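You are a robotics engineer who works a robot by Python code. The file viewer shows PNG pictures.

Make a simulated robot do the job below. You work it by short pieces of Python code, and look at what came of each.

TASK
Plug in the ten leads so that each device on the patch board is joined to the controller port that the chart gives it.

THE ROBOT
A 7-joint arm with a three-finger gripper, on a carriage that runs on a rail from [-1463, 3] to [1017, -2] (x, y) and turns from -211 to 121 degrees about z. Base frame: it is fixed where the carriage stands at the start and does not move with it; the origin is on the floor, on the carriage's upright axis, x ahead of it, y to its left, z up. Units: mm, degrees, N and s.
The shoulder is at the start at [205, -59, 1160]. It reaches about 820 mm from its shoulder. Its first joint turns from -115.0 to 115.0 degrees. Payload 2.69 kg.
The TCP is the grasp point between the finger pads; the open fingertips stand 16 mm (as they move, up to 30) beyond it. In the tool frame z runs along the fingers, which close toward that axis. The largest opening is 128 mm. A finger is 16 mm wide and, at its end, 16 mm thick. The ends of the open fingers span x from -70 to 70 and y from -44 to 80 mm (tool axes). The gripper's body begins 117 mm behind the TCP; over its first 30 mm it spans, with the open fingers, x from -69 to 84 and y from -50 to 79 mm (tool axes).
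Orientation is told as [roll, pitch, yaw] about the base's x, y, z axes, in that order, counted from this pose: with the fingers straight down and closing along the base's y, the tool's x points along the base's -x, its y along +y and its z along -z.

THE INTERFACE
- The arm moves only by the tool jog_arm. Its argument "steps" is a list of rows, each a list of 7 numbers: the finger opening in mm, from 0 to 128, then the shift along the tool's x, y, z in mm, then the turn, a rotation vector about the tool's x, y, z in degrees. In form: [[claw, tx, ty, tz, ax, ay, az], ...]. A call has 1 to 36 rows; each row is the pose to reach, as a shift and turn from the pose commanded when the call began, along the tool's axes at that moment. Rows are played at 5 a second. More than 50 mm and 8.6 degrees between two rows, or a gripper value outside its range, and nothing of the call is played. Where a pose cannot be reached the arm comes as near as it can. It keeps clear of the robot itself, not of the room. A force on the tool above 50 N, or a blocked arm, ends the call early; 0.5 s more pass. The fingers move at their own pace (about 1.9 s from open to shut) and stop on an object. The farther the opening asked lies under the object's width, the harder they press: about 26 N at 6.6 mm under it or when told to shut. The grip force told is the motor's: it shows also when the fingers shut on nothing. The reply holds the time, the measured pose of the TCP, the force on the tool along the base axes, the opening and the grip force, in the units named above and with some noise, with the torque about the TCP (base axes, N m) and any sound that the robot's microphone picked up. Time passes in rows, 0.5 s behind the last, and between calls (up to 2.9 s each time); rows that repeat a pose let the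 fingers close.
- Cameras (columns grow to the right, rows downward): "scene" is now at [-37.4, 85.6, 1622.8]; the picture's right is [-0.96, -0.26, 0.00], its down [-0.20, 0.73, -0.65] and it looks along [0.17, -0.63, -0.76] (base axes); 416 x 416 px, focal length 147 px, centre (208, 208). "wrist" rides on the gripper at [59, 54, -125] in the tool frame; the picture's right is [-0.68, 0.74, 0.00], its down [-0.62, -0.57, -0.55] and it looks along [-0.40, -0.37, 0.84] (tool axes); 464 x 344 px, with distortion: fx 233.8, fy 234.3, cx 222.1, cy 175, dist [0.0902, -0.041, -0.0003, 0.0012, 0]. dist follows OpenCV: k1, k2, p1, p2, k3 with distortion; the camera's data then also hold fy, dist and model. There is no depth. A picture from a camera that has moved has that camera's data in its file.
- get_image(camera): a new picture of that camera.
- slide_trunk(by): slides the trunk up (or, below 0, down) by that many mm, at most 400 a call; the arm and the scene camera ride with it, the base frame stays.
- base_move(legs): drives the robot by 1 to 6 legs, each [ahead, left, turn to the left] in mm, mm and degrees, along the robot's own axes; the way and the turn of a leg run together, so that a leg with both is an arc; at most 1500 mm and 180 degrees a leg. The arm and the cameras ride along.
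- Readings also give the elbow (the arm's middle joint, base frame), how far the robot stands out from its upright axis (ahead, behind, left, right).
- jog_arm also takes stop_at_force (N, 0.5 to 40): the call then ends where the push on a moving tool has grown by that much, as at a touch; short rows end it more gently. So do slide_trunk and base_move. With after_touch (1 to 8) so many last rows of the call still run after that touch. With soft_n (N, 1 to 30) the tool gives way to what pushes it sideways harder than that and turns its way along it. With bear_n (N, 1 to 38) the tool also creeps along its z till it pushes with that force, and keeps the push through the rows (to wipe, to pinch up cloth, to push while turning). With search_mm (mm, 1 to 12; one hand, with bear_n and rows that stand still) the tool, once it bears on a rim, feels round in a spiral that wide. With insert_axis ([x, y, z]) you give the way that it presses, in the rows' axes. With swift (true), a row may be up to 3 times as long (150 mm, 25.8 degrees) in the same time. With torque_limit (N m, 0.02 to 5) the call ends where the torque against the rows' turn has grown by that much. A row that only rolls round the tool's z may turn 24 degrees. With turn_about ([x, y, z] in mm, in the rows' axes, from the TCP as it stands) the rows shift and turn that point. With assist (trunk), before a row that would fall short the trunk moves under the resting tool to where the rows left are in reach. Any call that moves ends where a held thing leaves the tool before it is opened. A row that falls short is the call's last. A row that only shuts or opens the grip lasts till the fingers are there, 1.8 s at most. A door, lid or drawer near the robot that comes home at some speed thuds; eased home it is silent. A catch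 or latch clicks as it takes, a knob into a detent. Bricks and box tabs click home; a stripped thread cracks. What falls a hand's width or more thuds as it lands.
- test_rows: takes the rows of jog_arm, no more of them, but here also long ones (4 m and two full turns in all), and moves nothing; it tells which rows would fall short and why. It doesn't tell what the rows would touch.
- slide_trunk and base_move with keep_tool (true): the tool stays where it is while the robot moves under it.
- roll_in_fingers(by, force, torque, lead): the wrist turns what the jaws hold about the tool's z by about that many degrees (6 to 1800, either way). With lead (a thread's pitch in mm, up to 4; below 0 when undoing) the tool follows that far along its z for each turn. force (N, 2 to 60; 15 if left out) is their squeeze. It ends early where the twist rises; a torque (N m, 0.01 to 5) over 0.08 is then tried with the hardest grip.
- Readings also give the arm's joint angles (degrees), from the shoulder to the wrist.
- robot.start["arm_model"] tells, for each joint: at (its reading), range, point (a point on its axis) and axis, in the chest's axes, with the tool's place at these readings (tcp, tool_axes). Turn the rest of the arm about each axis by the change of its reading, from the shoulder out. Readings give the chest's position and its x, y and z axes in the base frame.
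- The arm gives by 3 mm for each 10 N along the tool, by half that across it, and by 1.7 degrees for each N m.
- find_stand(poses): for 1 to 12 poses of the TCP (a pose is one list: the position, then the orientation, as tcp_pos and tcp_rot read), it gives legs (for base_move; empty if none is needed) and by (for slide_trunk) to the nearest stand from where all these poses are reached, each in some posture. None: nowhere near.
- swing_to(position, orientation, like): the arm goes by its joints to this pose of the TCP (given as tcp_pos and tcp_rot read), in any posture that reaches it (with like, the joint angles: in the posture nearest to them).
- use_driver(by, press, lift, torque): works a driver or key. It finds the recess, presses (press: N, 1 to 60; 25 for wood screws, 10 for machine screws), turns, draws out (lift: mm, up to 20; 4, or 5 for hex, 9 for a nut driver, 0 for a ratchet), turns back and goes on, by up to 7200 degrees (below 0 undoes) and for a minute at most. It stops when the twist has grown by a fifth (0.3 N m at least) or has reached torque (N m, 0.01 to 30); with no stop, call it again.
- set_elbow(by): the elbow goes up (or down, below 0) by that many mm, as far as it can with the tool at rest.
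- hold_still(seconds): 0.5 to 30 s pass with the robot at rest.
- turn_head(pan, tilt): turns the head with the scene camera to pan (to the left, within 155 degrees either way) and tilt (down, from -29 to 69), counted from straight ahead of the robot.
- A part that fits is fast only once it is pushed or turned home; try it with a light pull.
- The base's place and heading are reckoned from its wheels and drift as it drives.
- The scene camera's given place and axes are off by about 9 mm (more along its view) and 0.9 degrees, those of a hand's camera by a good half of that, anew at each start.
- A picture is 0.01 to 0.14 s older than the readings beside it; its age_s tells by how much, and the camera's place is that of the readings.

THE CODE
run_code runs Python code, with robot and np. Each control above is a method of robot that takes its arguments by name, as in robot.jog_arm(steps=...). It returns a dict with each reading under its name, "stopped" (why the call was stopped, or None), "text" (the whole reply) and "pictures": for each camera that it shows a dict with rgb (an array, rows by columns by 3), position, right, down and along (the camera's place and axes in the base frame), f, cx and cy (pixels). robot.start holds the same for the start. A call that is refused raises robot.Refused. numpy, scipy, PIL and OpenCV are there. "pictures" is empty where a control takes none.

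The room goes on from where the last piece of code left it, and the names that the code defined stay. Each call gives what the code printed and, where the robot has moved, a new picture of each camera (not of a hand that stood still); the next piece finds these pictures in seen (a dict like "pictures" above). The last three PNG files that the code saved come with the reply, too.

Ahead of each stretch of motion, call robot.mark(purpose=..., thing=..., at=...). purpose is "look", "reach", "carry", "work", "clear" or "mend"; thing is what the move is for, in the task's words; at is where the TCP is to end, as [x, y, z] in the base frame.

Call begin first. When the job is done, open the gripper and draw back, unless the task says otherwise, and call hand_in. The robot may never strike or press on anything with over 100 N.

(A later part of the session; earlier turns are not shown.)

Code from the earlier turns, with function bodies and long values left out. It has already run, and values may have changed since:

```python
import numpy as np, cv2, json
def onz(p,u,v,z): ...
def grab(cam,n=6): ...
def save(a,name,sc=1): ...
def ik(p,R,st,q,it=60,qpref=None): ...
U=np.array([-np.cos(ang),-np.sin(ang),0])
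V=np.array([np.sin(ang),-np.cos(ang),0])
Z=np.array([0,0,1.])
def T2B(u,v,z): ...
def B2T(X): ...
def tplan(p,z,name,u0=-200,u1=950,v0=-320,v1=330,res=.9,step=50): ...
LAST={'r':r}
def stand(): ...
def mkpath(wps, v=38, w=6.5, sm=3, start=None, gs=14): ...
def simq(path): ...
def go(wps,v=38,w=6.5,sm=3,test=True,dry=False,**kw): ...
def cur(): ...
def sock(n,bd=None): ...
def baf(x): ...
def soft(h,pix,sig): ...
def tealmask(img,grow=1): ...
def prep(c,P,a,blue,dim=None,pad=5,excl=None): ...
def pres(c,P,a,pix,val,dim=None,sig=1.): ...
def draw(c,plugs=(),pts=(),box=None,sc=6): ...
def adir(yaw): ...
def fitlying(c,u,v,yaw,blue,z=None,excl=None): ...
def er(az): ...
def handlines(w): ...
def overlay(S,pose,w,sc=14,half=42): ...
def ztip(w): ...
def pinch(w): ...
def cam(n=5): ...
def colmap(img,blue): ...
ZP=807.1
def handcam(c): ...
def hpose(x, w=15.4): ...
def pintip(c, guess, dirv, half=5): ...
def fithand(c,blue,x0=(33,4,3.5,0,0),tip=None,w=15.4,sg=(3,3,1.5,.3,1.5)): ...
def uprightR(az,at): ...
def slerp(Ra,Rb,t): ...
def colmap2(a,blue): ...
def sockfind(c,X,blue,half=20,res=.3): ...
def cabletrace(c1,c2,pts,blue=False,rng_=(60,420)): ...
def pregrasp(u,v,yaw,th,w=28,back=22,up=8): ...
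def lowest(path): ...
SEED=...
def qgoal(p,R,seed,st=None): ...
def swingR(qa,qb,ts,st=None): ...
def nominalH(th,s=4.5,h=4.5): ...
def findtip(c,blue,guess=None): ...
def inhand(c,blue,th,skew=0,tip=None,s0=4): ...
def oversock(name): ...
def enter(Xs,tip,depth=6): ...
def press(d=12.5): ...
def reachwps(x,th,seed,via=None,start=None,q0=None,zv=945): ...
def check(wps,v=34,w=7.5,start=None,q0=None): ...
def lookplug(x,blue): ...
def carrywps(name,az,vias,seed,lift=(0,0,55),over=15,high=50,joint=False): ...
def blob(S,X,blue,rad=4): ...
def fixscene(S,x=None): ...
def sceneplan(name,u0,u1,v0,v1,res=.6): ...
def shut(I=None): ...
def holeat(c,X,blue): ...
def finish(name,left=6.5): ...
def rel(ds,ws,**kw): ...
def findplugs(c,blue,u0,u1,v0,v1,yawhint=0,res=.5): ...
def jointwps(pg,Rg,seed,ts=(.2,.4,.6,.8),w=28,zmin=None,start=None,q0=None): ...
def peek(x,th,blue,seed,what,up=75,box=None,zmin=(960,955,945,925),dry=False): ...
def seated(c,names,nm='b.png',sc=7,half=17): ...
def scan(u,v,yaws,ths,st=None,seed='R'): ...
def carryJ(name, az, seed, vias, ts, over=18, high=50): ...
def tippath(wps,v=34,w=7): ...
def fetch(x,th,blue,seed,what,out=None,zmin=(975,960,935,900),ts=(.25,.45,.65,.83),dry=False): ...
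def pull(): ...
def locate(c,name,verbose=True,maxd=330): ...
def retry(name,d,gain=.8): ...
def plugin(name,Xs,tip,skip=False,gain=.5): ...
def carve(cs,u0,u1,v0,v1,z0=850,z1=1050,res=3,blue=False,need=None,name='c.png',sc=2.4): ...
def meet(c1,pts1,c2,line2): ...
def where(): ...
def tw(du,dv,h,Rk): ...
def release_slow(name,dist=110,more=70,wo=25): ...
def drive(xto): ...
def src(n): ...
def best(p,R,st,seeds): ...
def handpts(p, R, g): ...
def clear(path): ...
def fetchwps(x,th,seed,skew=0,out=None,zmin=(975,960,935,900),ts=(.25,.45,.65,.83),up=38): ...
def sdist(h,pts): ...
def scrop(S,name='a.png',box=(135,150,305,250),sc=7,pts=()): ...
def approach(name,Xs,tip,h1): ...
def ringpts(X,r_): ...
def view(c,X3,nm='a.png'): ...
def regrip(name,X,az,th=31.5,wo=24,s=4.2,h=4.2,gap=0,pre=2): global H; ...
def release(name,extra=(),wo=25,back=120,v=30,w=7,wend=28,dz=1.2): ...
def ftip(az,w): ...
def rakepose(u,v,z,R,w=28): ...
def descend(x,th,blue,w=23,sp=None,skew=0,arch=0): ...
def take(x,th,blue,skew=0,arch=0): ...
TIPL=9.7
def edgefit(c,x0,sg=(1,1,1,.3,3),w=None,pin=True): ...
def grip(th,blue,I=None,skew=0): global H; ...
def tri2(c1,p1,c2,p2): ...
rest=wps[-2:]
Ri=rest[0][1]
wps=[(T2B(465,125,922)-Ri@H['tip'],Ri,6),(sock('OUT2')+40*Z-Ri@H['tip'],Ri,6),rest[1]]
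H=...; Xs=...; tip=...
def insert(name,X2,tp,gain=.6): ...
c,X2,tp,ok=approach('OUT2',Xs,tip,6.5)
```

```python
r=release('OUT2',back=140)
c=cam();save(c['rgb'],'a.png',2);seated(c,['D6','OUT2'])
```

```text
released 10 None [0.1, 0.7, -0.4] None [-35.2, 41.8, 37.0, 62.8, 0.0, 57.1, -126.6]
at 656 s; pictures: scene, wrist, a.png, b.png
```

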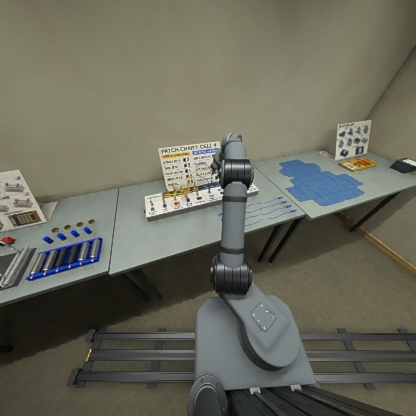

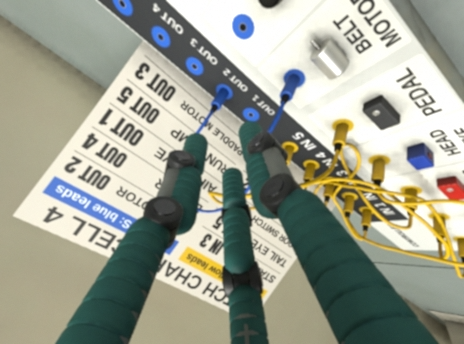

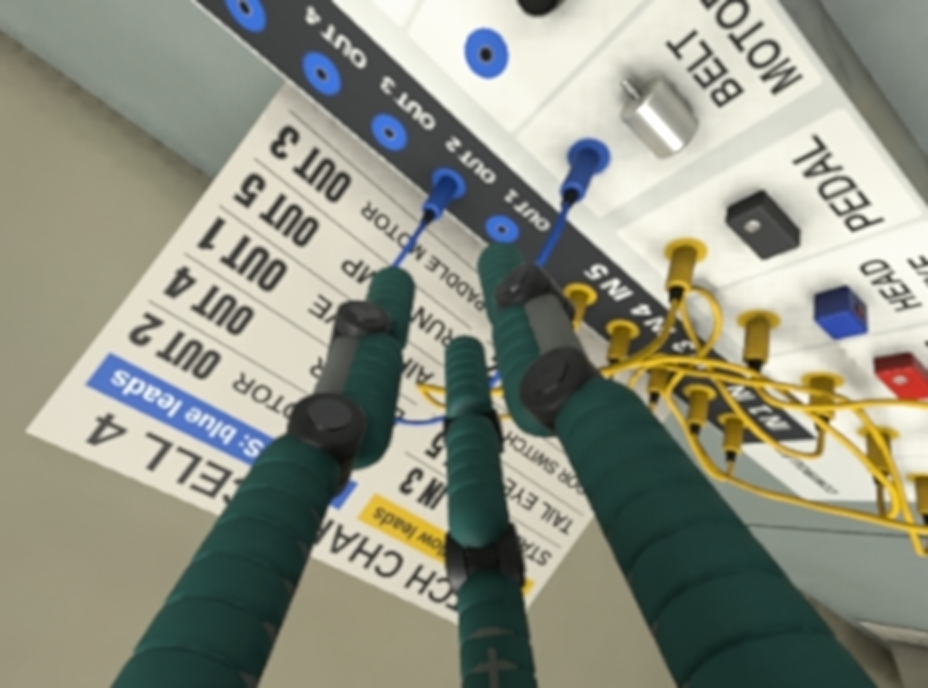

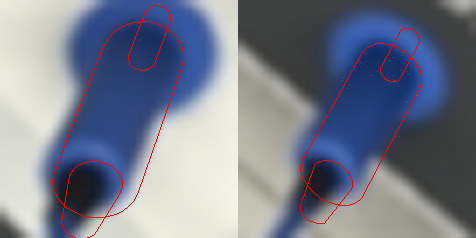

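```python
S=fixscene(grab('scene',10))
for v_ in (-86,-130,-173,-216):
    uv=blob(S,T2B(870,v_,ZP),True);print(B2T(onz(S,*uv,ZP)).round(1))
for yaw in (-4,-2,0,2):
    pp,Rp=pregrasp(853,-87,yaw,31.5,back=0,up=0);q,e=ik(pp,Rp,stand(),[-10,25,67,60,-95,49,-168],it=150);print(yaw,q.round(),round(e,1))
SEED['R']=[-10,25,62,65,-95,49,-166]
x1=[853.5,-87,0]
wps=fetchwps(x1,31.5,'R',skew=2,up=25,out=-70*V+10*U,zmin=(975,955,930,895))
print(check(wps));path=mkpath(wps,34,7.5);print(lowest(path)[::2]);print(clear(path)[::2]);print(simq(path)[0][::3].round())
```

```text
[869.9 -84.9 807.1]
[ 869.6 -128.6  807.1]
[ 872.  -170.3  807.1]
[ 868.4 -214.4  807.1]
-4 [  -6.   21.   71.   55.  -92.   60. -172.] 0.1
-2 [  -9.   25.   70.   58.  -94.   56. -170.] 0.1
0 [ -10.   27.   69.   62.  -97.   53. -167.] 0.0
2 [ -12.   29.   68.   64.  -99.   51. -164.] 0.0
24 rows; every row is in reach | end [ -20.   39.   65.   64.  -97.   50. -167.] err 0.0 step [3. 6. 5. 8. 7. 4. 5.]
True
[[452, 55, 971], [459, 10, 971], [493, -29, 969], [542, -52, 967], [565, -48, 963], [611, -71, 950], [657, -90, 937], [703, -105, 923], [747, -113, 904], [787, -114, 884], [822, -109, 862], [838, -68, 830]]
[(169, 123, 84), (169, 123, 39), (167, 135, 1), (166, None, -20), (161, None, -38), (149, None, -41), (135, None, -44), (122, None, -47), (102, None, -44), (83, None, -31), (61, None, -11), (29, 118, -6)]
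[[ -35.   42.   37.   63.   -0.   57. -127.]
 [ -40.   53.   27.   79.    5.   53. -137.]
 [ -32.   46.   29.   72.  -15.   64. -146.]
 [ -27.   40.   33.   68.  -32.   70. -157.]
 [ -24.   38.   38.   67.  -46.   68. -166.]
 [ -22.   37.   44.   68.  -60.   62. -172.]
 [ -21.   38.   52.   69.  -78.   55. -171.]
 [ -21.   39.   63.   65.  -95.   51. -169.]]
at 656 s; pictures: scene, wrist
```

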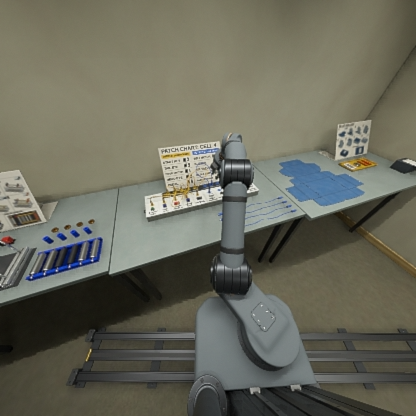

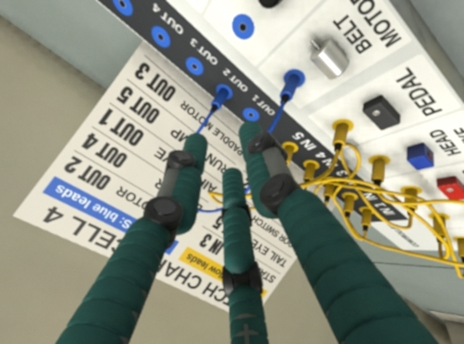

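```python
wps=fetchwps(x1,31.5,'R',skew=3,up=25,out=-70*V+10*U,zmin=(965,940,915,880))
robot.mark(purpose='reach',thing='blue lead, right plug',at=list(pregrasp(*x1,31.5,back=0,up=0)[0]))
if check(wps):
    r=go(wps,v=34,w=7.5)
    x2,e=lookplug(x1,True)
    if not r['stopped'] and e<.14 and x2[2]>-4: print(take(x2,31.5,True))
```

```text
24 rows; every row is in reach | end [ -23.   42.   66.   64.  -97.   49. -167.] err 0.0 step [3. 6. 5. 8. 7. 3. 5.]
go 24 rows; stopped None err 2.8 mm 0.3 deg F [0.5, 0.1, -0.1] w 27.7 0.1 q [-18.7, 36.9, 64.5, 66.9, -99.0, 48.8, -164.5] chest 1030.7
plug [853.75 -87.26  -0.45] 0.07 pinch [840.42 -88.74 826.62]
touch: stopped in row 9: F [0.2, 0.6, 0.5] {'s': 3.82, 'lat': -0.71, 'dyaw': -0.62, 'z': 810.99, 'e': 0.09} [-10.4, 26.8, 69.2, 59.8, -94.9, 54.2, -168.8]
 rel 3 None F [-0.3, -0.1, 0.3] w 15.5 24.2 
edgefit 33 8 [29.28  4.13  2.29 -0.37  0.44] [-0.34 -0.02] rms 0.25 [-0.11  6.54 51.93] [231.46 130.27]
True
at 670 s; pictures: scene, wrist, b.png, a.png
```

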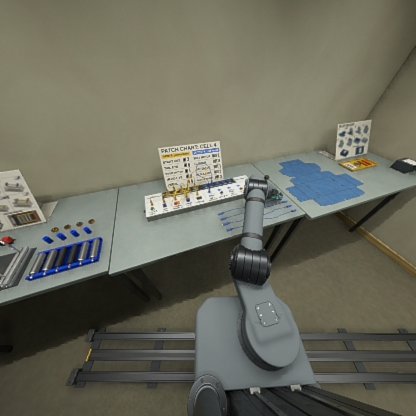

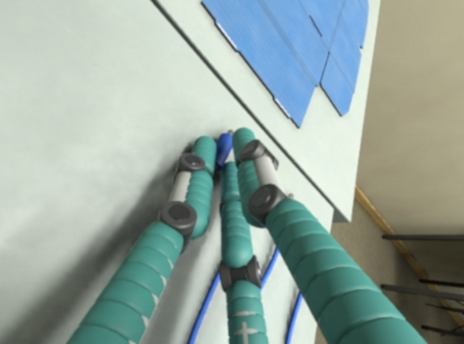

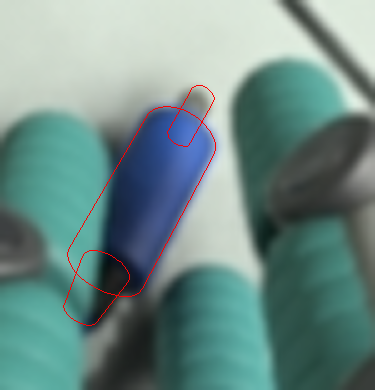

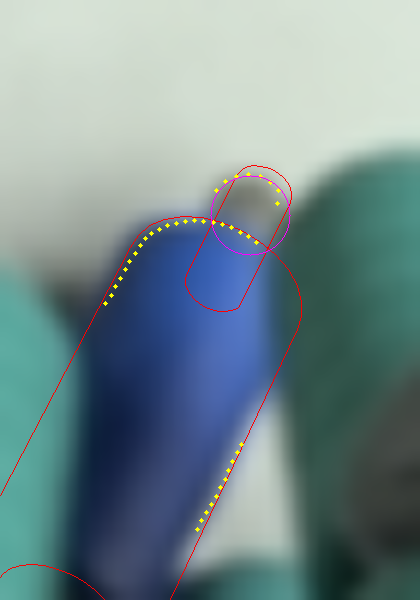

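```python
SGH=(.4,1.5,.7,.3,1.2)
def grip(th,blue,I=None,skew=0):
    global H
    r=shut(I);c=cam(8)
    H=edgefit(c,(th,4,4.3,0,skew),sg=SGH);save(LAST['ef'],'a.png')
    return 13<r['width']<18.5 and r['grip_force']>12
H=edgefit(cam(6),(31.5,4,4.3,0,-.5),sg=SGH)
wps=carryJ('D7',-45,'iD',[(885,-92,850),(810,-90,900),(710,-70,920),(610,-35,925),(525,25,920)],[.03,.2,.42,.64,.86])
path=mkpath(wps,34,7.5);print(clear(path)[::2])
if check(wps,34,7.5):
    r=go(wps,v=34,w=7.5)
    c=cam(10);H=edgefit(c,H['x'],sg=(.7,1,.7,.3,1.2));save(LAST['ef'],'a.png')
    c,Xs,tip=oversock('D7')
```

```text
edgefit 32 7 [31.34  3.9   3.51 -0.49 -0.29] [-0.11  0.17] rms 0.28 [-0.66  6.7  52.22] [232.06 130.48]
[(13, None, -1), (53, None, -12), (84, None, -31), (107, None, -34), (119, None, -30), (130, None, -25), (136, None, -17), (142, None, -8), (145, 98, 5), (143, 96, 24), (133, 86, 56), (105, 58, 88), (89, 42, 90)]
25 rows; every row is in reach | end [-41.  37.  53.  51. -37.  60. -65.] err 0.0 step [3. 2. 5. 5. 3. 3. 6.]
go 25 rows; stopped None err 3.6 mm 0.2 deg F [0.6, -0.3, -0.1] w 15.5 23.5 q [-40.2, 36.2, 52.5, 51.5, -37.2, 59.4, -64.1] chest 1027.8
edgefit 33 8 [31.38  4.36  3.9  -0.4   0.33] [-0.07  0.17] rms 0.2 [-0.21  6.16 52.02] [231.18 130.62]
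sockets ['D7', 'D9', 'OUT5'] shift [-0.5  0.4  0.3]
hole [487.85  88.28 848.13] True tip [487.42  90.76 866.22] axis [-0.01  0.01 -1.  ]
at 682 s; pictures: scene, wrist, a.png, b.png
```

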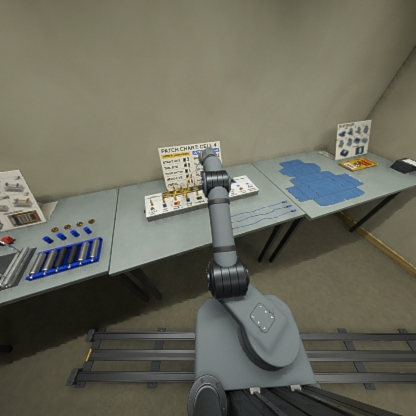

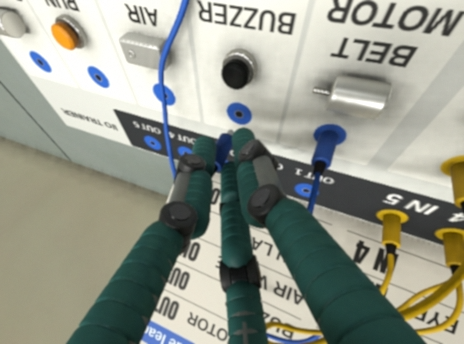

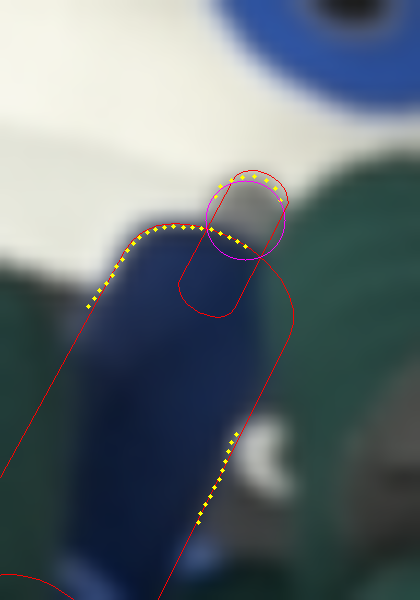

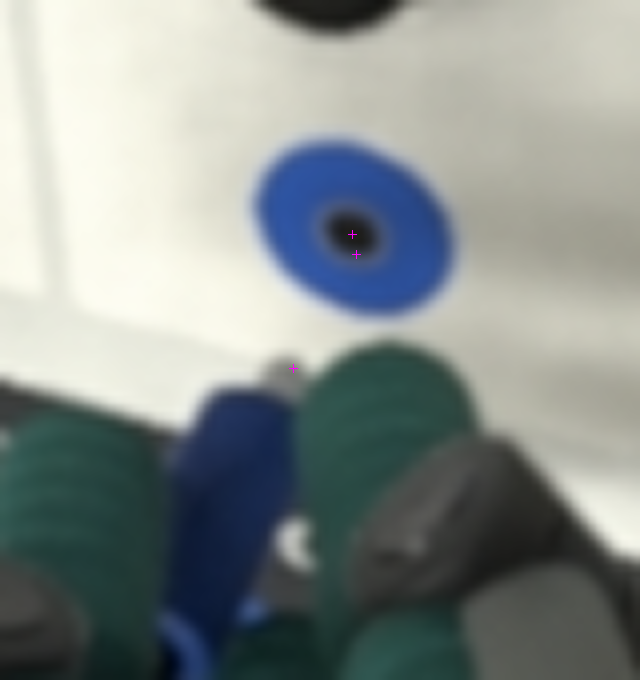

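```python
def plugb(name,Xs,tip,h1=7):
    global c
    c,X2,tp,ok=approach(name,Xs,tip,h1)
    if not ok:
        X3,dark=holeat(c,X2,True);print('dot',(B2T(X3)-B2T(X2)).round(1),round(dark,2))
        if dark>.3 and np.linalg.norm(X3-X2)<2.2: X2=X3
    LAST['X2']=X2
    if np.linalg.norm((X2-tp)[:2])>2.8: print('ODD');return False
    return insert(name,X2,tp)
print(plugb('D7',Xs,tip))
```

```text
rel 4 None F [0.0, -0.3, -0.9] w 15.5 23.6 
sockets ['D7', 'D9', 'D10', 'OUT5'] shift [-0.4  0.6  0.4]
off [-0.7  0.2 -7.7] True vs first [-0.8  0.1 -7.7]
 rel 6 None F [0.8, -1.4, 3.8] w 15.5 23.5 
depth 2.9 moved [  0.9   1.1 -10.5]
 rel 6 None F [-0.3, -0.6, 10.6] w 15.5 23.3 snap
 rel 4 None F [0.2, -2.4, 0.9] w 15.0 23.3 
 rel 3 None F [0.4, -3.2, -3.1] w 15.0 23.3 
holds
True
at 692 s; pictures: scene, wrist, b.png
```

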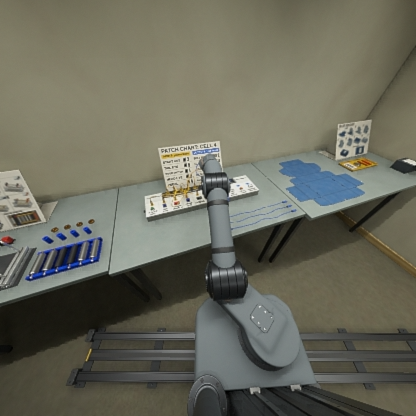

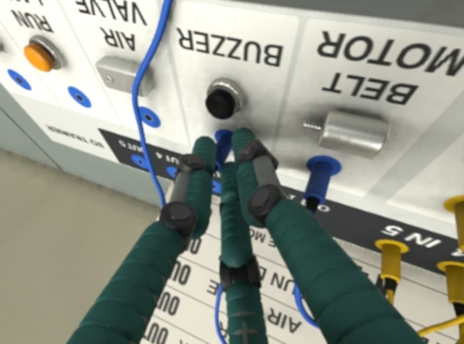

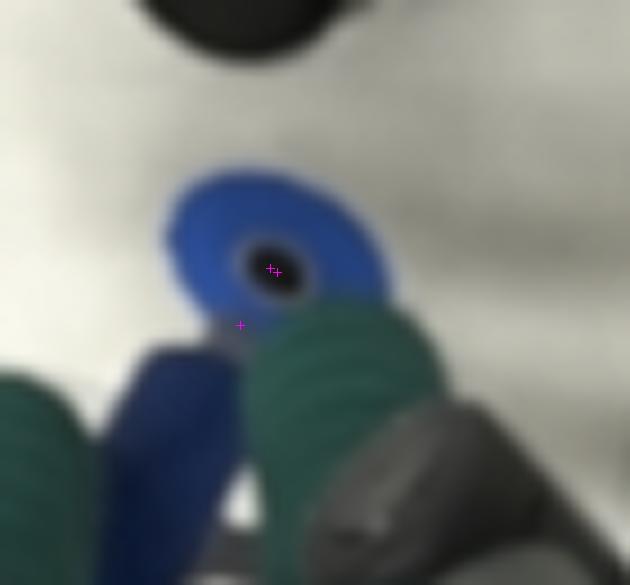

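```python
p,R=cur()
r=release('D7',extra=[(p-110*R[:,2]-105*V,R,28)],back=100,dz=1.5)
c=cam();save(c['rgb'],'a.png',2);tplan(c,ZP,'b.png',250,650,-200,50,res=.45,step=50)
print(findplugs(c,True,250,480,-150,-5,yawhint=180))
```

```text
released 12 None [0.7, -0.1, 0.5] None [-62.6, 63.9, 24.1, 89.0, -33.7, 47.1, -62.6]
[(array([400.03, -75.04, 188.53]), 0.12)]
at 697 s; pictures: scene, wrist, a.png, b.png
```

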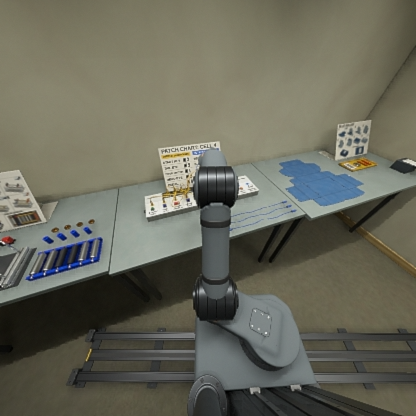

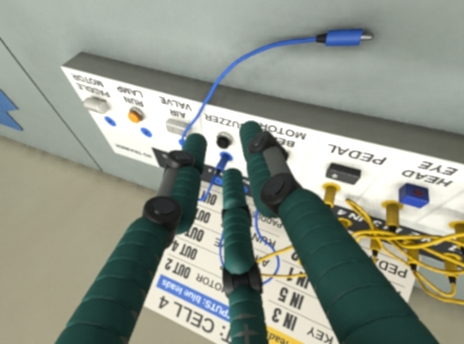

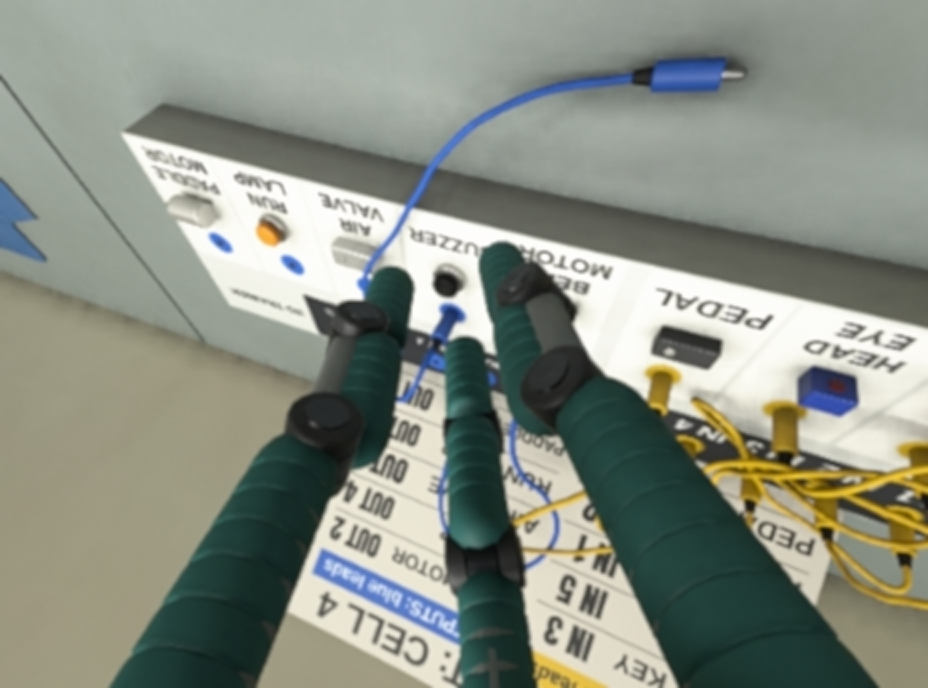

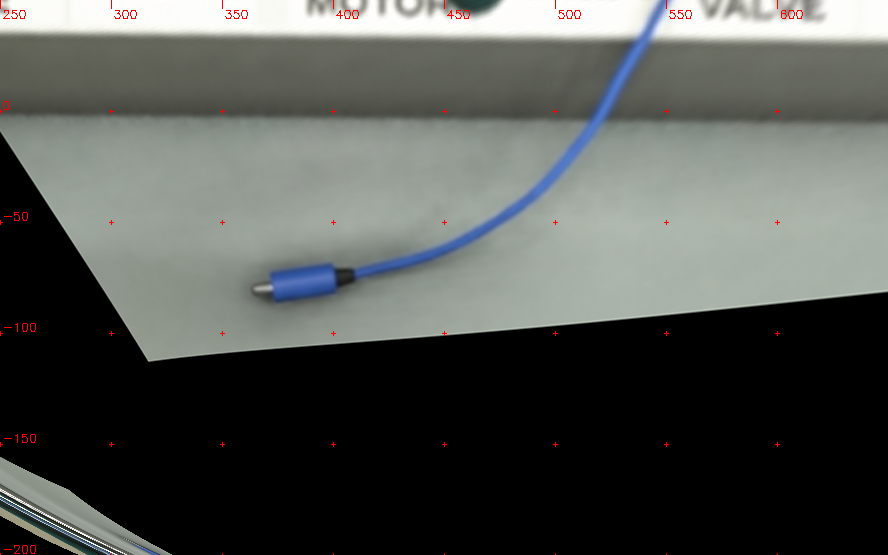

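```python
x1=np.array([401.5,-76,188.5]);SEED['L']=[-10,25,60,70,15,100,-85]
def scanL(x,ths,port,azs=(0,-10,-25)):
    for th in ths:
        pp,Rp=pregrasp(*x,th,back=0,up=0);q,e=qgoal(pp,Rp,'L');pp2,_=pregrasp(*x,th,back=32,up=33);q2,e2=qgoal(pp2,Rp,q)
        Hn=nominalH(th);o=[]
        for az in azs:
            Ri=uprightR(az,Hn['a']);o.append((az,[round(qgoal(sock(port)+h*Z-Ri@Hn['tip'],Ri,'iP')[1],1) for h in (-10,45)],int(qgoal(sock(port)-Ri@Hn['tip'],Ri,'iP')[0][3])))
        print(th,q.round(),round(e,1),round(e2,1),o)
scanL(x1,(34,36,38,40,43),'OUT4')
```

```text
34 [ 11.  -0.  88.  16. -10. 142. -89.] 1.8 15.3 [(0, [np.float64(0.1), np.float64(4.8)], 26), (-10, [np.float64(0.1), np.float64(0.3)], 36), (-25, [np.float64(0.1), np.float64(1.2)], 34)]
36 [ 10.   0.  83.  25.  -7. 135. -87.] 0.2 11.6 [(0, [np.float64(0.1), np.float64(0.1)], 38), (-10, [np.float64(0.0), np.float64(0.1)], 45), (-25, [np.float64(0.0), np.float64(0.2)], 42)]
38 [  8.   3.  78.  32.  -5. 128. -85.] 0.1 7.2 [(0, [np.float64(0.0), np.float64(0.1)], 46), (-10, [np.float64(0.1), np.float64(0.0)], 51), (-25, [np.float64(0.0), np.float64(0.0)], 48)]
40 [  5.   6.  75.  38.  -4. 124. -84.] 0.1 3.2 [(0, [np.float64(0.0), np.float64(0.0)], 52), (-10, [np.float64(0.0), np.float64(0.1)], 57), (-25, [np.float64(0.1), np.float64(0.1)], 53)]
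43 [  2.   9.  71.  43.  -4. 118. -83.] 0.0 0.1 [(0, [np.float64(0.1), np.float64(0.0)], 60), (-10, [np.float64(0.0), np.float64(0.1)], 64), (-25, [np.float64(0.0), np.float64(0.0)], 59)]
at 697 s; pictures: none, as the robot has not moved
```

```python
def fetchL(x,th,skew=0,back=14,up=12,ts=(.2,.4,.6,.8),zmin=(945,930,910,880),out=None,dry=False,off=None):
    x=np.array(x,float);pp,Rp=pregrasp(x[0],x[1],x[2]+skew,th,back=back,up=up);p,R=cur();pre=[];q0=None;start=None
    if out is not None:
        start=(p+out,R);q0,e=ik(*start,stand(),LAST['r']['joint angles']);pre=[(p+out,R,28)]
    off=30*Z-12*V if off is None else off
    wps=pre+jointwps(pp+off,Rp,'L',ts=ts,zmin=zmin,start=start,q0=q0)+[(pp,Rp,28)]
    path=mkpath(wps,34,7.5);ok=check(wps)
    if dry or not ok: print(lowest(path)[::2]);print(clear(path)[::2]);print([B2T(p_-200*R_[:,2]).round().astype(int).tolist() for p_,R_,g in path[::2]]);return None
    robot.mark(purpose='reach',thing='blue lead, free plug',at=list(pregrasp(*x,th,back=0,up=0)[0]))
    r=go(wps,v=34,w=7.5);x2,e=lookplug(x,True);LAST['x']=x2
    return x2 if (not r['stopped'] and e<.15) else None
fetchL(x1,39,dry=True)
```

```text
17 rows; every row is in reach | end [  5.   7.  79.  24. -13. 139. -89.] err 0.1 step [ 6.  5.  6.  6.  3. 11.  4.]
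[[427, -78, 950], [432, -81, 942], [434, -86, 933], [464, -92, 927], [436, -63, 911], [423, -66, 889], [419, -105, 870], [411, -99, 843], [411, -94, 830]]
[(149, None, -44), (141, None, -46), (132, None, -34), (125, None, -20), (109, 311, -2), (87, 228, 5), (68, 194, 5), (41, 118, 8), (28, 83, 13)]
[[358, -145, 1152], [381, -124, 1155], [418, -97, 1156], [453, -77, 1149], [486, -64, 1128], [519, -58, 1090], [553, -59, 1042], [572, -55, 992], [572, -50, 978]]
at 697 s; pictures: scene, wrist
```

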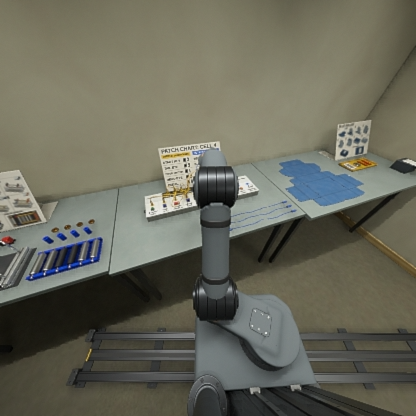

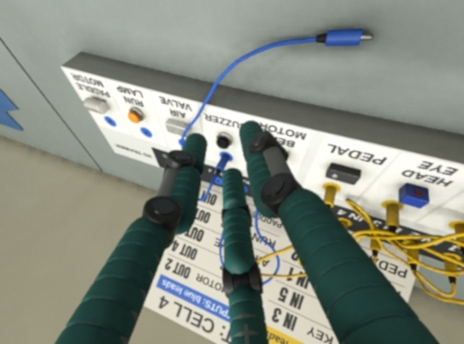

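```python
x2=fetchL(x1,40)
if x2 is not None and abs(x2[2]-x1[2])<5: print(take(x2,40,True))
```

```text
17 rows; every row is in reach | end [  3.  10.  78.  27. -12. 136. -88.] err 0.2 step [ 6.  5.  5.  6.  3. 10.  4.]
go 17 rows; stopped None err 0.4 mm 0.1 deg F [-0.2, -0.1, -0.1] w 28.1 0.1 q [2.2, 10.4, 75.9, 30.5, -11.1, 134.2, -88.1] chest 1030.2
plug [401.71 -74.84 188.42] 0.08 pinch [408.56 -75.   829.86]
touch: stopped in row 8: F [-1.0, -0.2, 0.8] {'s': 4.63, 'lat': -0.7, 'dyaw': -0.62, 'z': 809.89, 'e': 0.07} [-3.8, 17.4, 76.7, 33.8, -8.7, 129.2, -87.9]
 rel 3 None F [-0.1, -0.1, 1.0] w 15.6 25.9 
edgefit 37 8 [39.83  3.75  4.03 -0.17  1.03] [-0.12  0.05] rms 0.2 [ 0.44 10.74 50.18] [235.06 127.2 ]
True
at 710 s; pictures: scene, wrist, b.png, a.png
```

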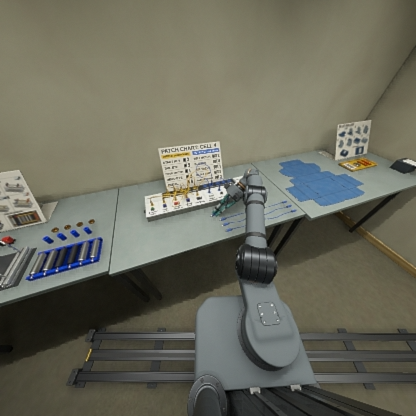

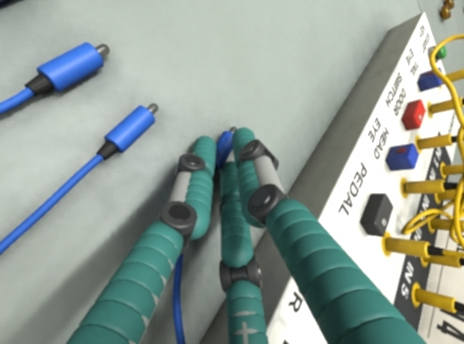

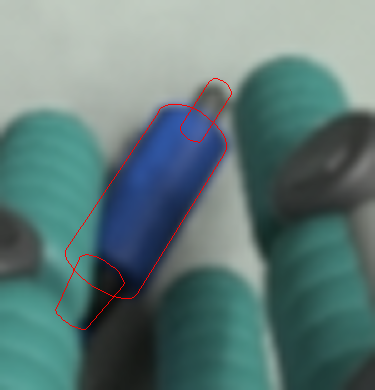

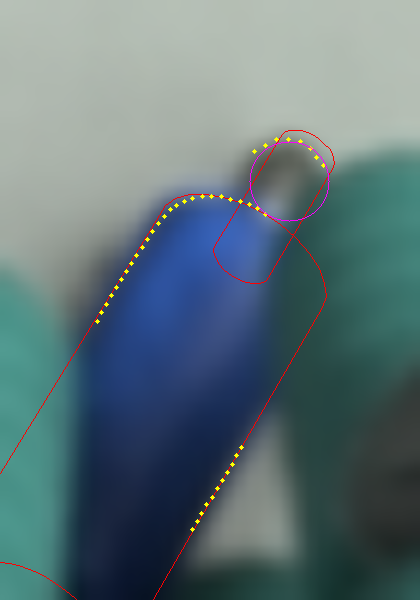

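```python
wps=carrywps('OUT4',-3,[((405,-65,915),.35),((475,-5,950),.8),((525,58,952),1),((553,125,922),1)],'iP',lift=(0,-8,45),over=18,high=40)
path=mkpath(wps,34,7.5);print(clear(path)[::2]);print(tippath(wps))
if check(wps):
    r=go(wps,v=34,w=7.5)
    c=cam(10);H=edgefit(c,H['x'],sg=(.7,1,.7,.3,1.2));save(LAST['ef'],'a.png')
    c,Xs,tip=oversock('OUT4')
```

```text
[(12, 63, 11), (52, 129, 5), (83, 167, 6), (111, 191, 1), (134, 231, -6), (147, None, -8), (161, None, -12), (171, 132, -4), (173, 127, 23), (168, 121, 61), (143, 96, 115), (102, 55, 155), (86, 40, 158)]
[[364, -81, 808], [365, -86, 847], [377, -82, 873], [391, -74, 894], [407, -64, 914], [426, -49, 923], [444, -34, 931], [462, -17, 942], [484, 7, 950], [514, 44, 951], [540, 93, 936], [552, 145, 903], [552, 164, 867]]
25 rows; every row is in reach | end [ -17.   28.   61.   40.   10.   52. -140.] err 0.2 step [5. 7. 6. 9. 6. 8. 8.]
go 25 rows; stopped None err 2.3 mm 0.3 deg F [0.4, -0.6, -0.1] w 15.6 25.9 q [-18.6, 28.9, 60.8, 40.3, 10.2, 51.8, -140.7] chest 1027.6
edgefit 38 8 [39.69  3.98  3.79 -0.35  1.4 ] [-0.19 -0.03] rms 0.1 [ 0.48 10.71 49.89] [235.02 127.33]
sockets ['OUT1', 'D8', 'OUT3', 'OUT4', 'OUT5'] shift [-0.7  0.8  0.7]
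hole [551.35 165.01 848.49] True tip [551.49 165.42 867.47] axis [-0.01 -0.01 -1.  ]
at 721 s; pictures: scene, wrist, a.png, b.png
```

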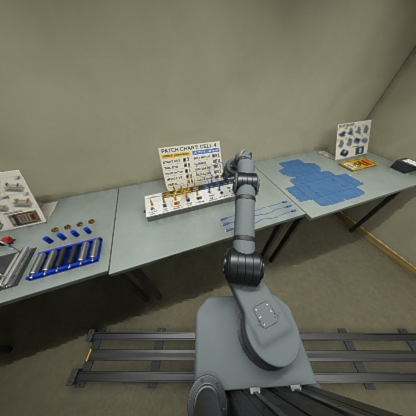

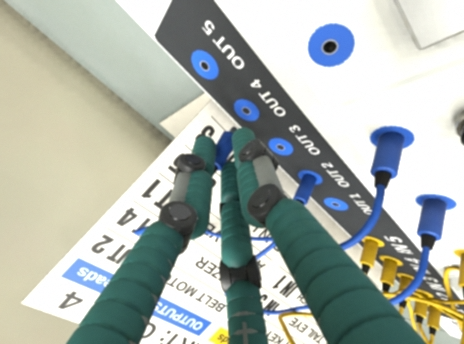

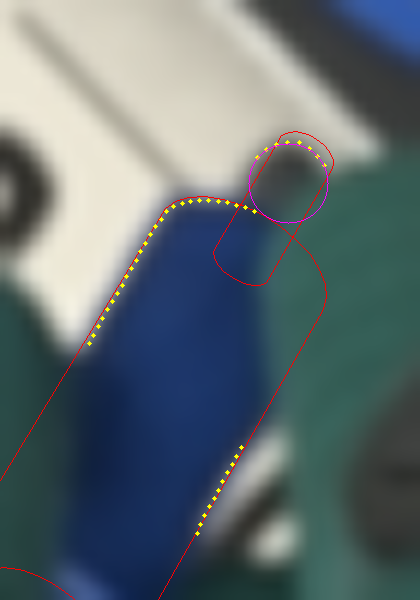

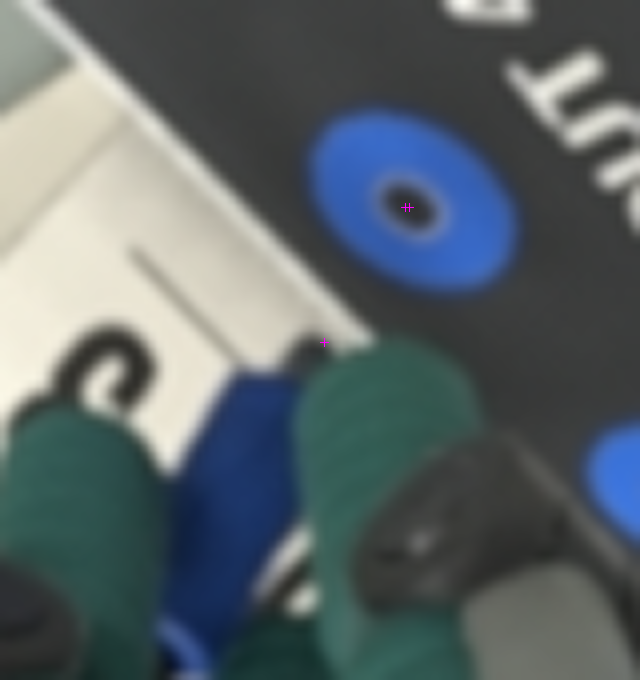

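```python
print(plugb('OUT4',Xs,tip))
```

```text
rel 4 None F [-0.8, 0.1, -0.6] w 15.6 26.1 
sockets ['OUT1', 'D8', 'OUT4', 'OUT5'] shift [-0.6 -0.2  0.2]
off [-0.3  1.3 -8.2] True vs first [-0.4  2.3 -7.7]
 rel 6 None F [-0.7, 0.8, 4.4] w 15.6 26.0 
depth 3.8 moved [ -1.1   0.9 -12.1]
 rel 6 None F [1.0, -0.8, 8.1] w 15.6 26.1 snap
 rel 4 None F [0.8, -3.0, 1.1] w 15.6 25.9 
 rel 3 None F [0.7, -2.4, -0.2] w 15.6 25.7 
holds
True
at 731 s; pictures: scene, wrist, b.png
```

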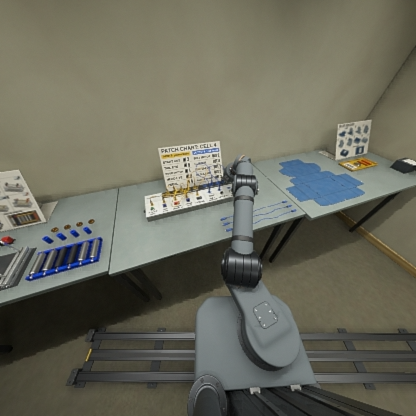

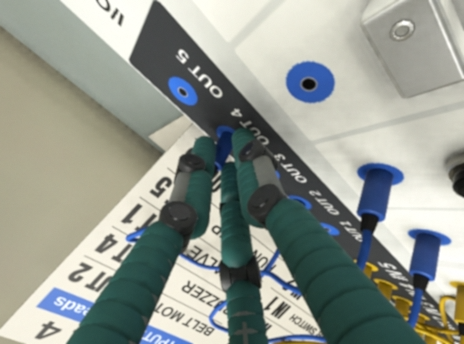

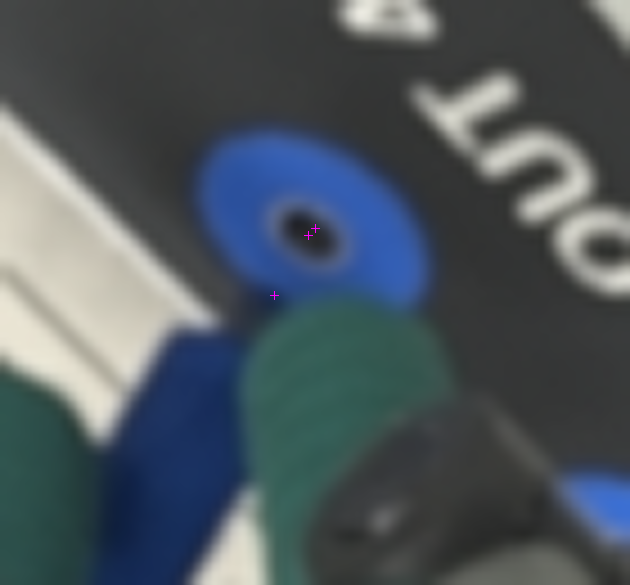

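```python
print(LAST['r'].get('mean force'))
r=release('OUT4',back=140,dz=.5)
c=cam();save(c['rgb'],'a.png',2);X3,sh,ok=locate(c,'OUT5');SHIFT=sh*[1,1,0];seated(c,['D7','OUT4','OUT2','D6']);SHIFT=np.zeros(3)
```

```text
[0.17, -3.44, -1.68]
released 10 None [-0.4, -0.2, 0.3] None [-30.1, 48.8, 39.2, 64.1, 15.7, 54.1, -152.5]
sockets ['D8', 'OUT5'] shift [ 0.6 -0.2  0.7]
at 736 s; pictures: scene, wrist, a.png, b.png
```

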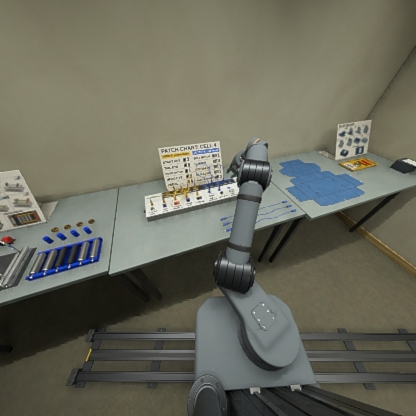

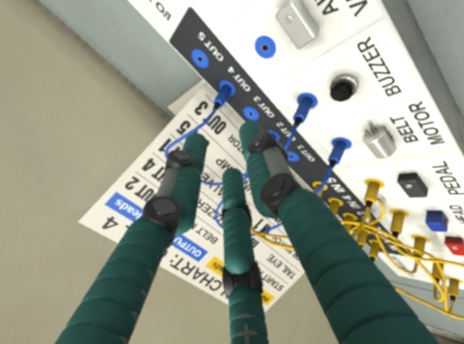

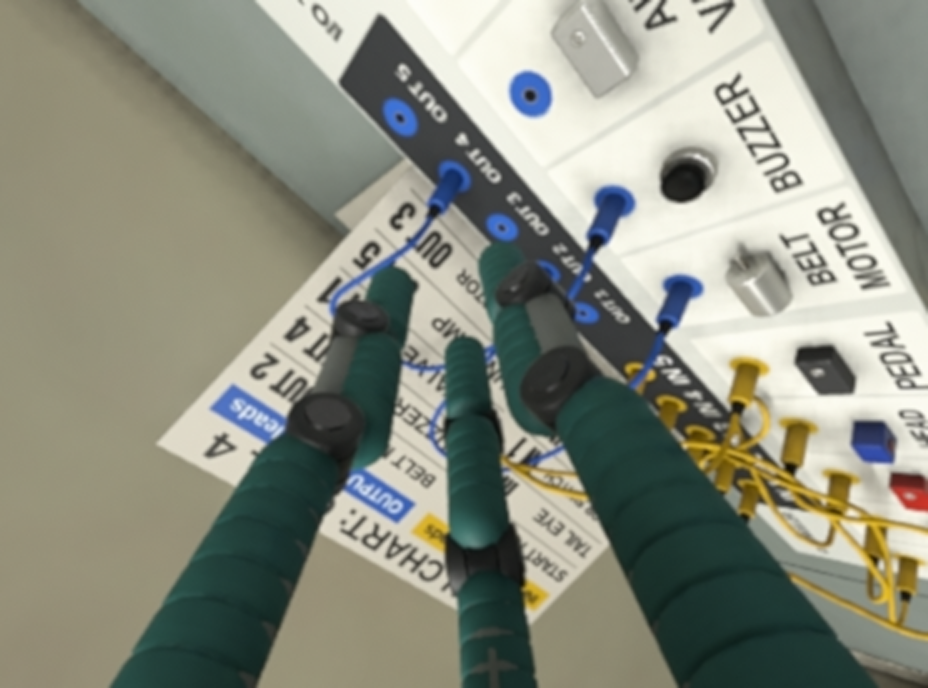

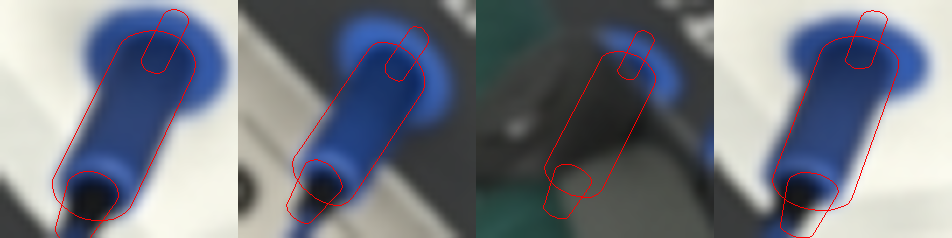

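```python
x1=[853.5,-130.7,0];SEED['R']=[-15,35,60,70,-95,49,-162]
wps=fetchwps(x1,32,'R',skew=0,up=25,out=-60*V+10*U,zmin=(950,930,905,875))
path=mkpath(wps,34,7.5);print(lowest(path)[::2]);print(simq(path)[0][::3,6].round())
robot.mark(purpose='reach',thing='blue lead, right plug',at=list(pregrasp(*x1,32,back=0,up=0)[0]))
if check(wps):
    r=go(wps,v=34,w=7.5)
    x2,e=lookplug(x1,True)
    if not r['stopped'] and e<.14 and x2[2]>-6: print(take(x2,32,True))
```

```text
[[548, 45, 964], [557, -1, 963], [584, -47, 954], [616, -86, 944], [624, -97, 936], [662, -132, 923], [701, -155, 909], [740, -172, 894], [778, -174, 876], [809, -163, 865], [834, -150, 844], [839, -112, 829]]
[-153. -164. -165. -171. -172. -170. -165. -159.]
23 rows; every row is in reach | end [ -23.   45.   60.   75. -103.   48. -159.] err 0.1 step [3. 5. 4. 6. 9. 3. 6.]
go 23 rows; stopped None err 4.9 mm 0.6 deg F [-0.5, -1.2, 0.2] w 28.5 0.1 q [-21.1, 42.3, 60.3, 75.8, -103.0, 48.2, -158.1] chest 1027.7
plug [ 851.86 -128.29   -0.91] 0.08 pinch [ 839.48 -129.44  823.93]
touch: stopped in row 8: F [-0.3, 0.9, -0.4] {'s': 4.34, 'lat': -1.18, 'dyaw': -1.21, 'z': 810.0, 'e': 0.08} [-18.6, 40.2, 64.2, 71.7, -103.5, 49.0, -157.7]
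 rel 3 None F [-0.1, 0.4, 2.4] w 15.2 25.5 
edgefit 32 7 [31.79  4.85  3.9  -0.46 -0.49] [-0.1   0.09] rms 0.29 [-0.74  6.19 51.49] [231.68 131.32]
True
at 750 s; pictures: scene, wrist, b.png, a.png
```

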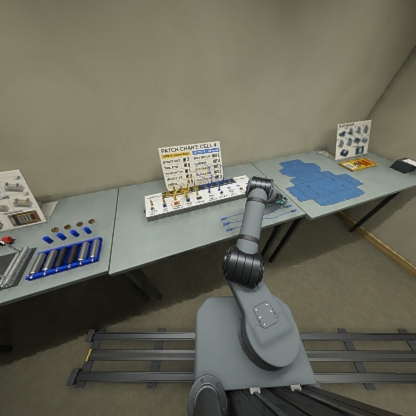

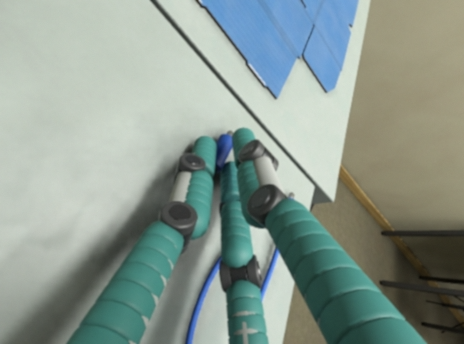

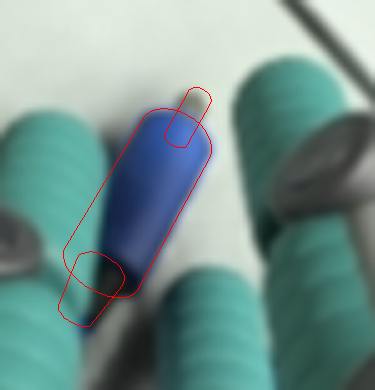

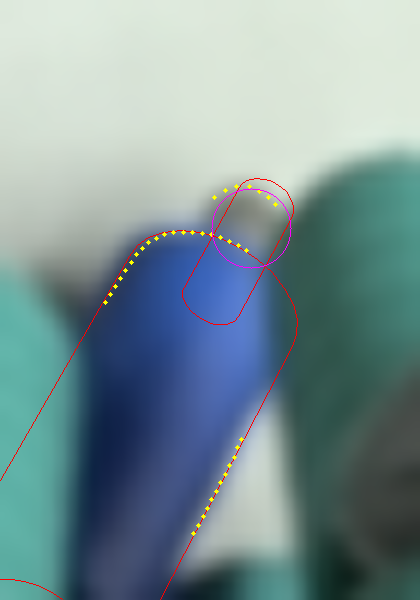

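```python
wps=carryJ('D8',-52,'iD',[(885,-133,850),(825,-122,895),(740,-90,920),(660,-42,925),(592,25,920)],[.03,.2,.42,.64,.86])
path=mkpath(wps,34,7.5);print(clear(path)[::2])
if check(wps,34,7.5):
    r=go(wps,v=34,w=7.5)
    c=cam(10);H=edgefit(c,H['x'],sg=(.7,1,.7,.3,1.2));save(LAST['ef'],'a.png')
    c,Xs,tip=oversock('D8')
```

```text
[(13, None, -45), (52, None, -52), (78, None, -64), (100, None, -57), (112, None, -47), (124, None, -35), (132, None, -22), (138, 205, -7), (142, 153, 7), (142, 98, 27), (137, 91, 49), (121, 75, 84), (89, 43, 93)]
26 rows; every row is in reach | end [-34.  34.  60.  36. -40.  69. -67.] err 0.0 step [3. 3. 4. 5. 3. 3. 5.]
go 26 rows; stopped None err 5.9 mm 0.2 deg F [0.8, 0.8, 0.2] w 15.6 25.8 q [-31.8, 31.3, 60.2, 35.7, -40.8, 70.1, -66.6] chest 1025.1
edgefit 36 7 [31.82  5.4   4.13 -0.42  0.06] [0.02 0.29] rms 0.09 [-0.39  5.62 51.15] [230.87 131.64]
sockets ['D8', 'OUT3', 'D9', 'D10'] shift [-0.5  1.7  0.7]
hole [559.85  88.94 848.47] True tip [559.99  92.49 865.53] axis [-0.01  0.01 -1.  ]
at 760 s; pictures: scene, wrist, a.png, b.png
```

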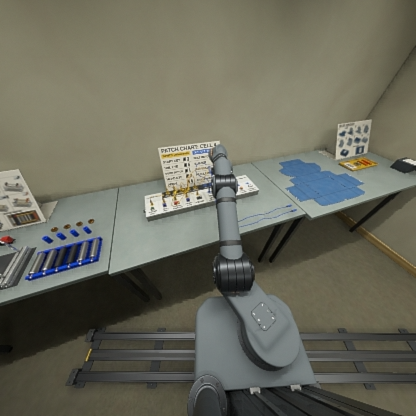

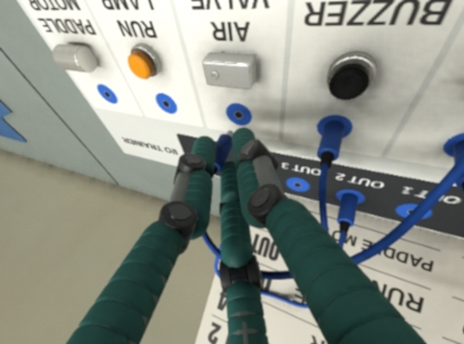

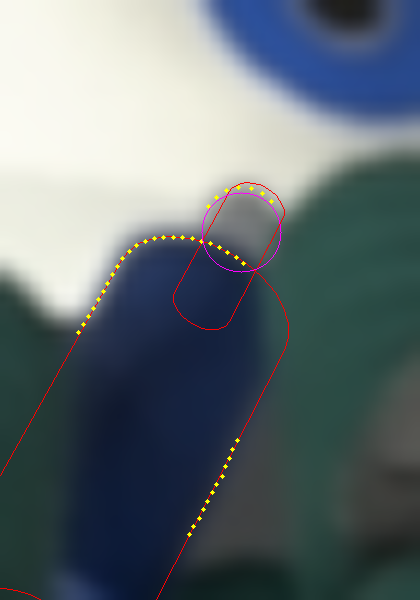

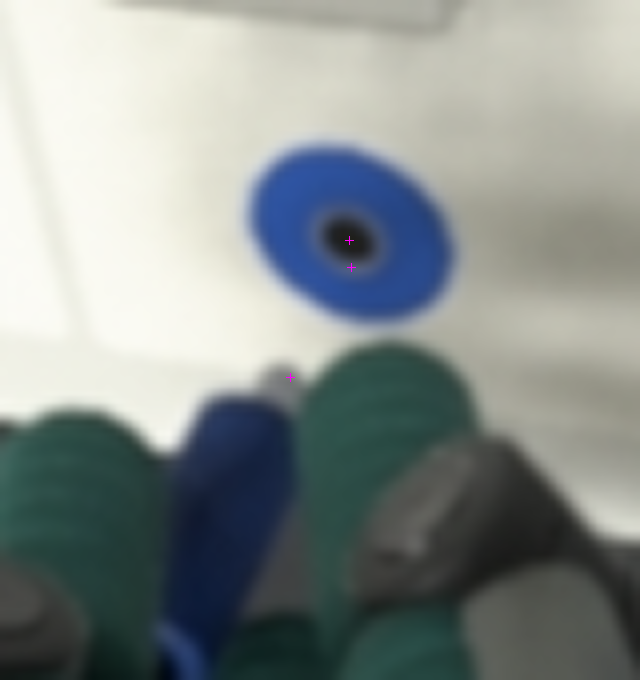

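```python
def pull():
    F=LAST['r']['force'][2];d=max(F,0)/1.5+2.6
    r=rel([Z*d*.55,Z*d,Z*d,Z*d],6)
    if min(r['force'][2],r['mean force'][2])>-1.2 and not r.get('heard'): r=rel([Z*2,Z*2,Z*2],6)
    print('  pull mean',r['mean force']);return r
print(plugb('D8',Xs,tip))
```

```text
rel 4 None F [0.9, 0.3, 0.5] w 15.6 26.3 
sockets ['D8', 'D9', 'D10'] shift [ 0.8  0.8 -0. ]
off [-0.6  0.9 -6.1] True vs first [-1.8  1.7 -5.4]
 rel 6 None F [0.6, 0.5, 2.1] w 15.3 25.9 
depth 2.5 moved [-1.3  1.5 -8.6]
NOT IN
False
at 767 s; pictures: scene, wrist, b.png
```

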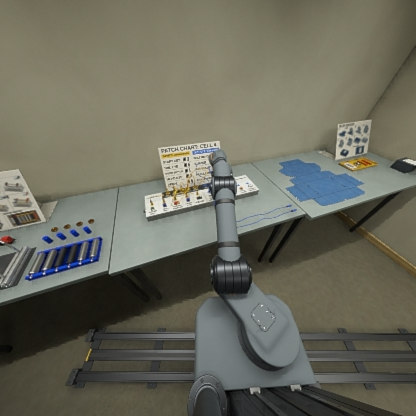

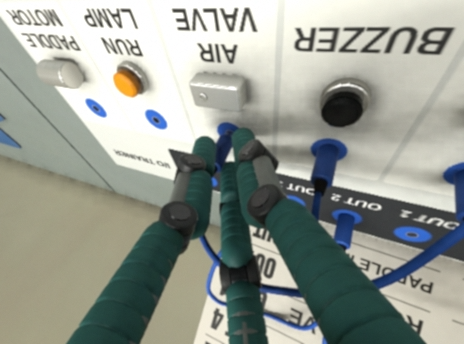

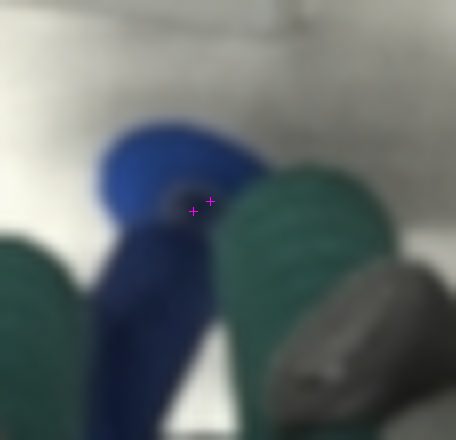

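```python
ok=finish('D8',TIPL-2.5)
c=cam(5);X3,sh,_=locate(c,'D8');view(c,X3);print(ok)
```

```text
rel 6 None F [0.2, -0.5, 9.7] w 15.5 25.7 snap
 rel 4 None F [-1.0, -2.0, -2.9] w 15.4 26.0 
  pull mean [-0.17, -2.4, -1.72]
holds
sockets ['OUT1', 'D9', 'D10'] shift [0.7 1.6 0.1]
True
at 772 s; pictures: scene, wrist, a.png
```

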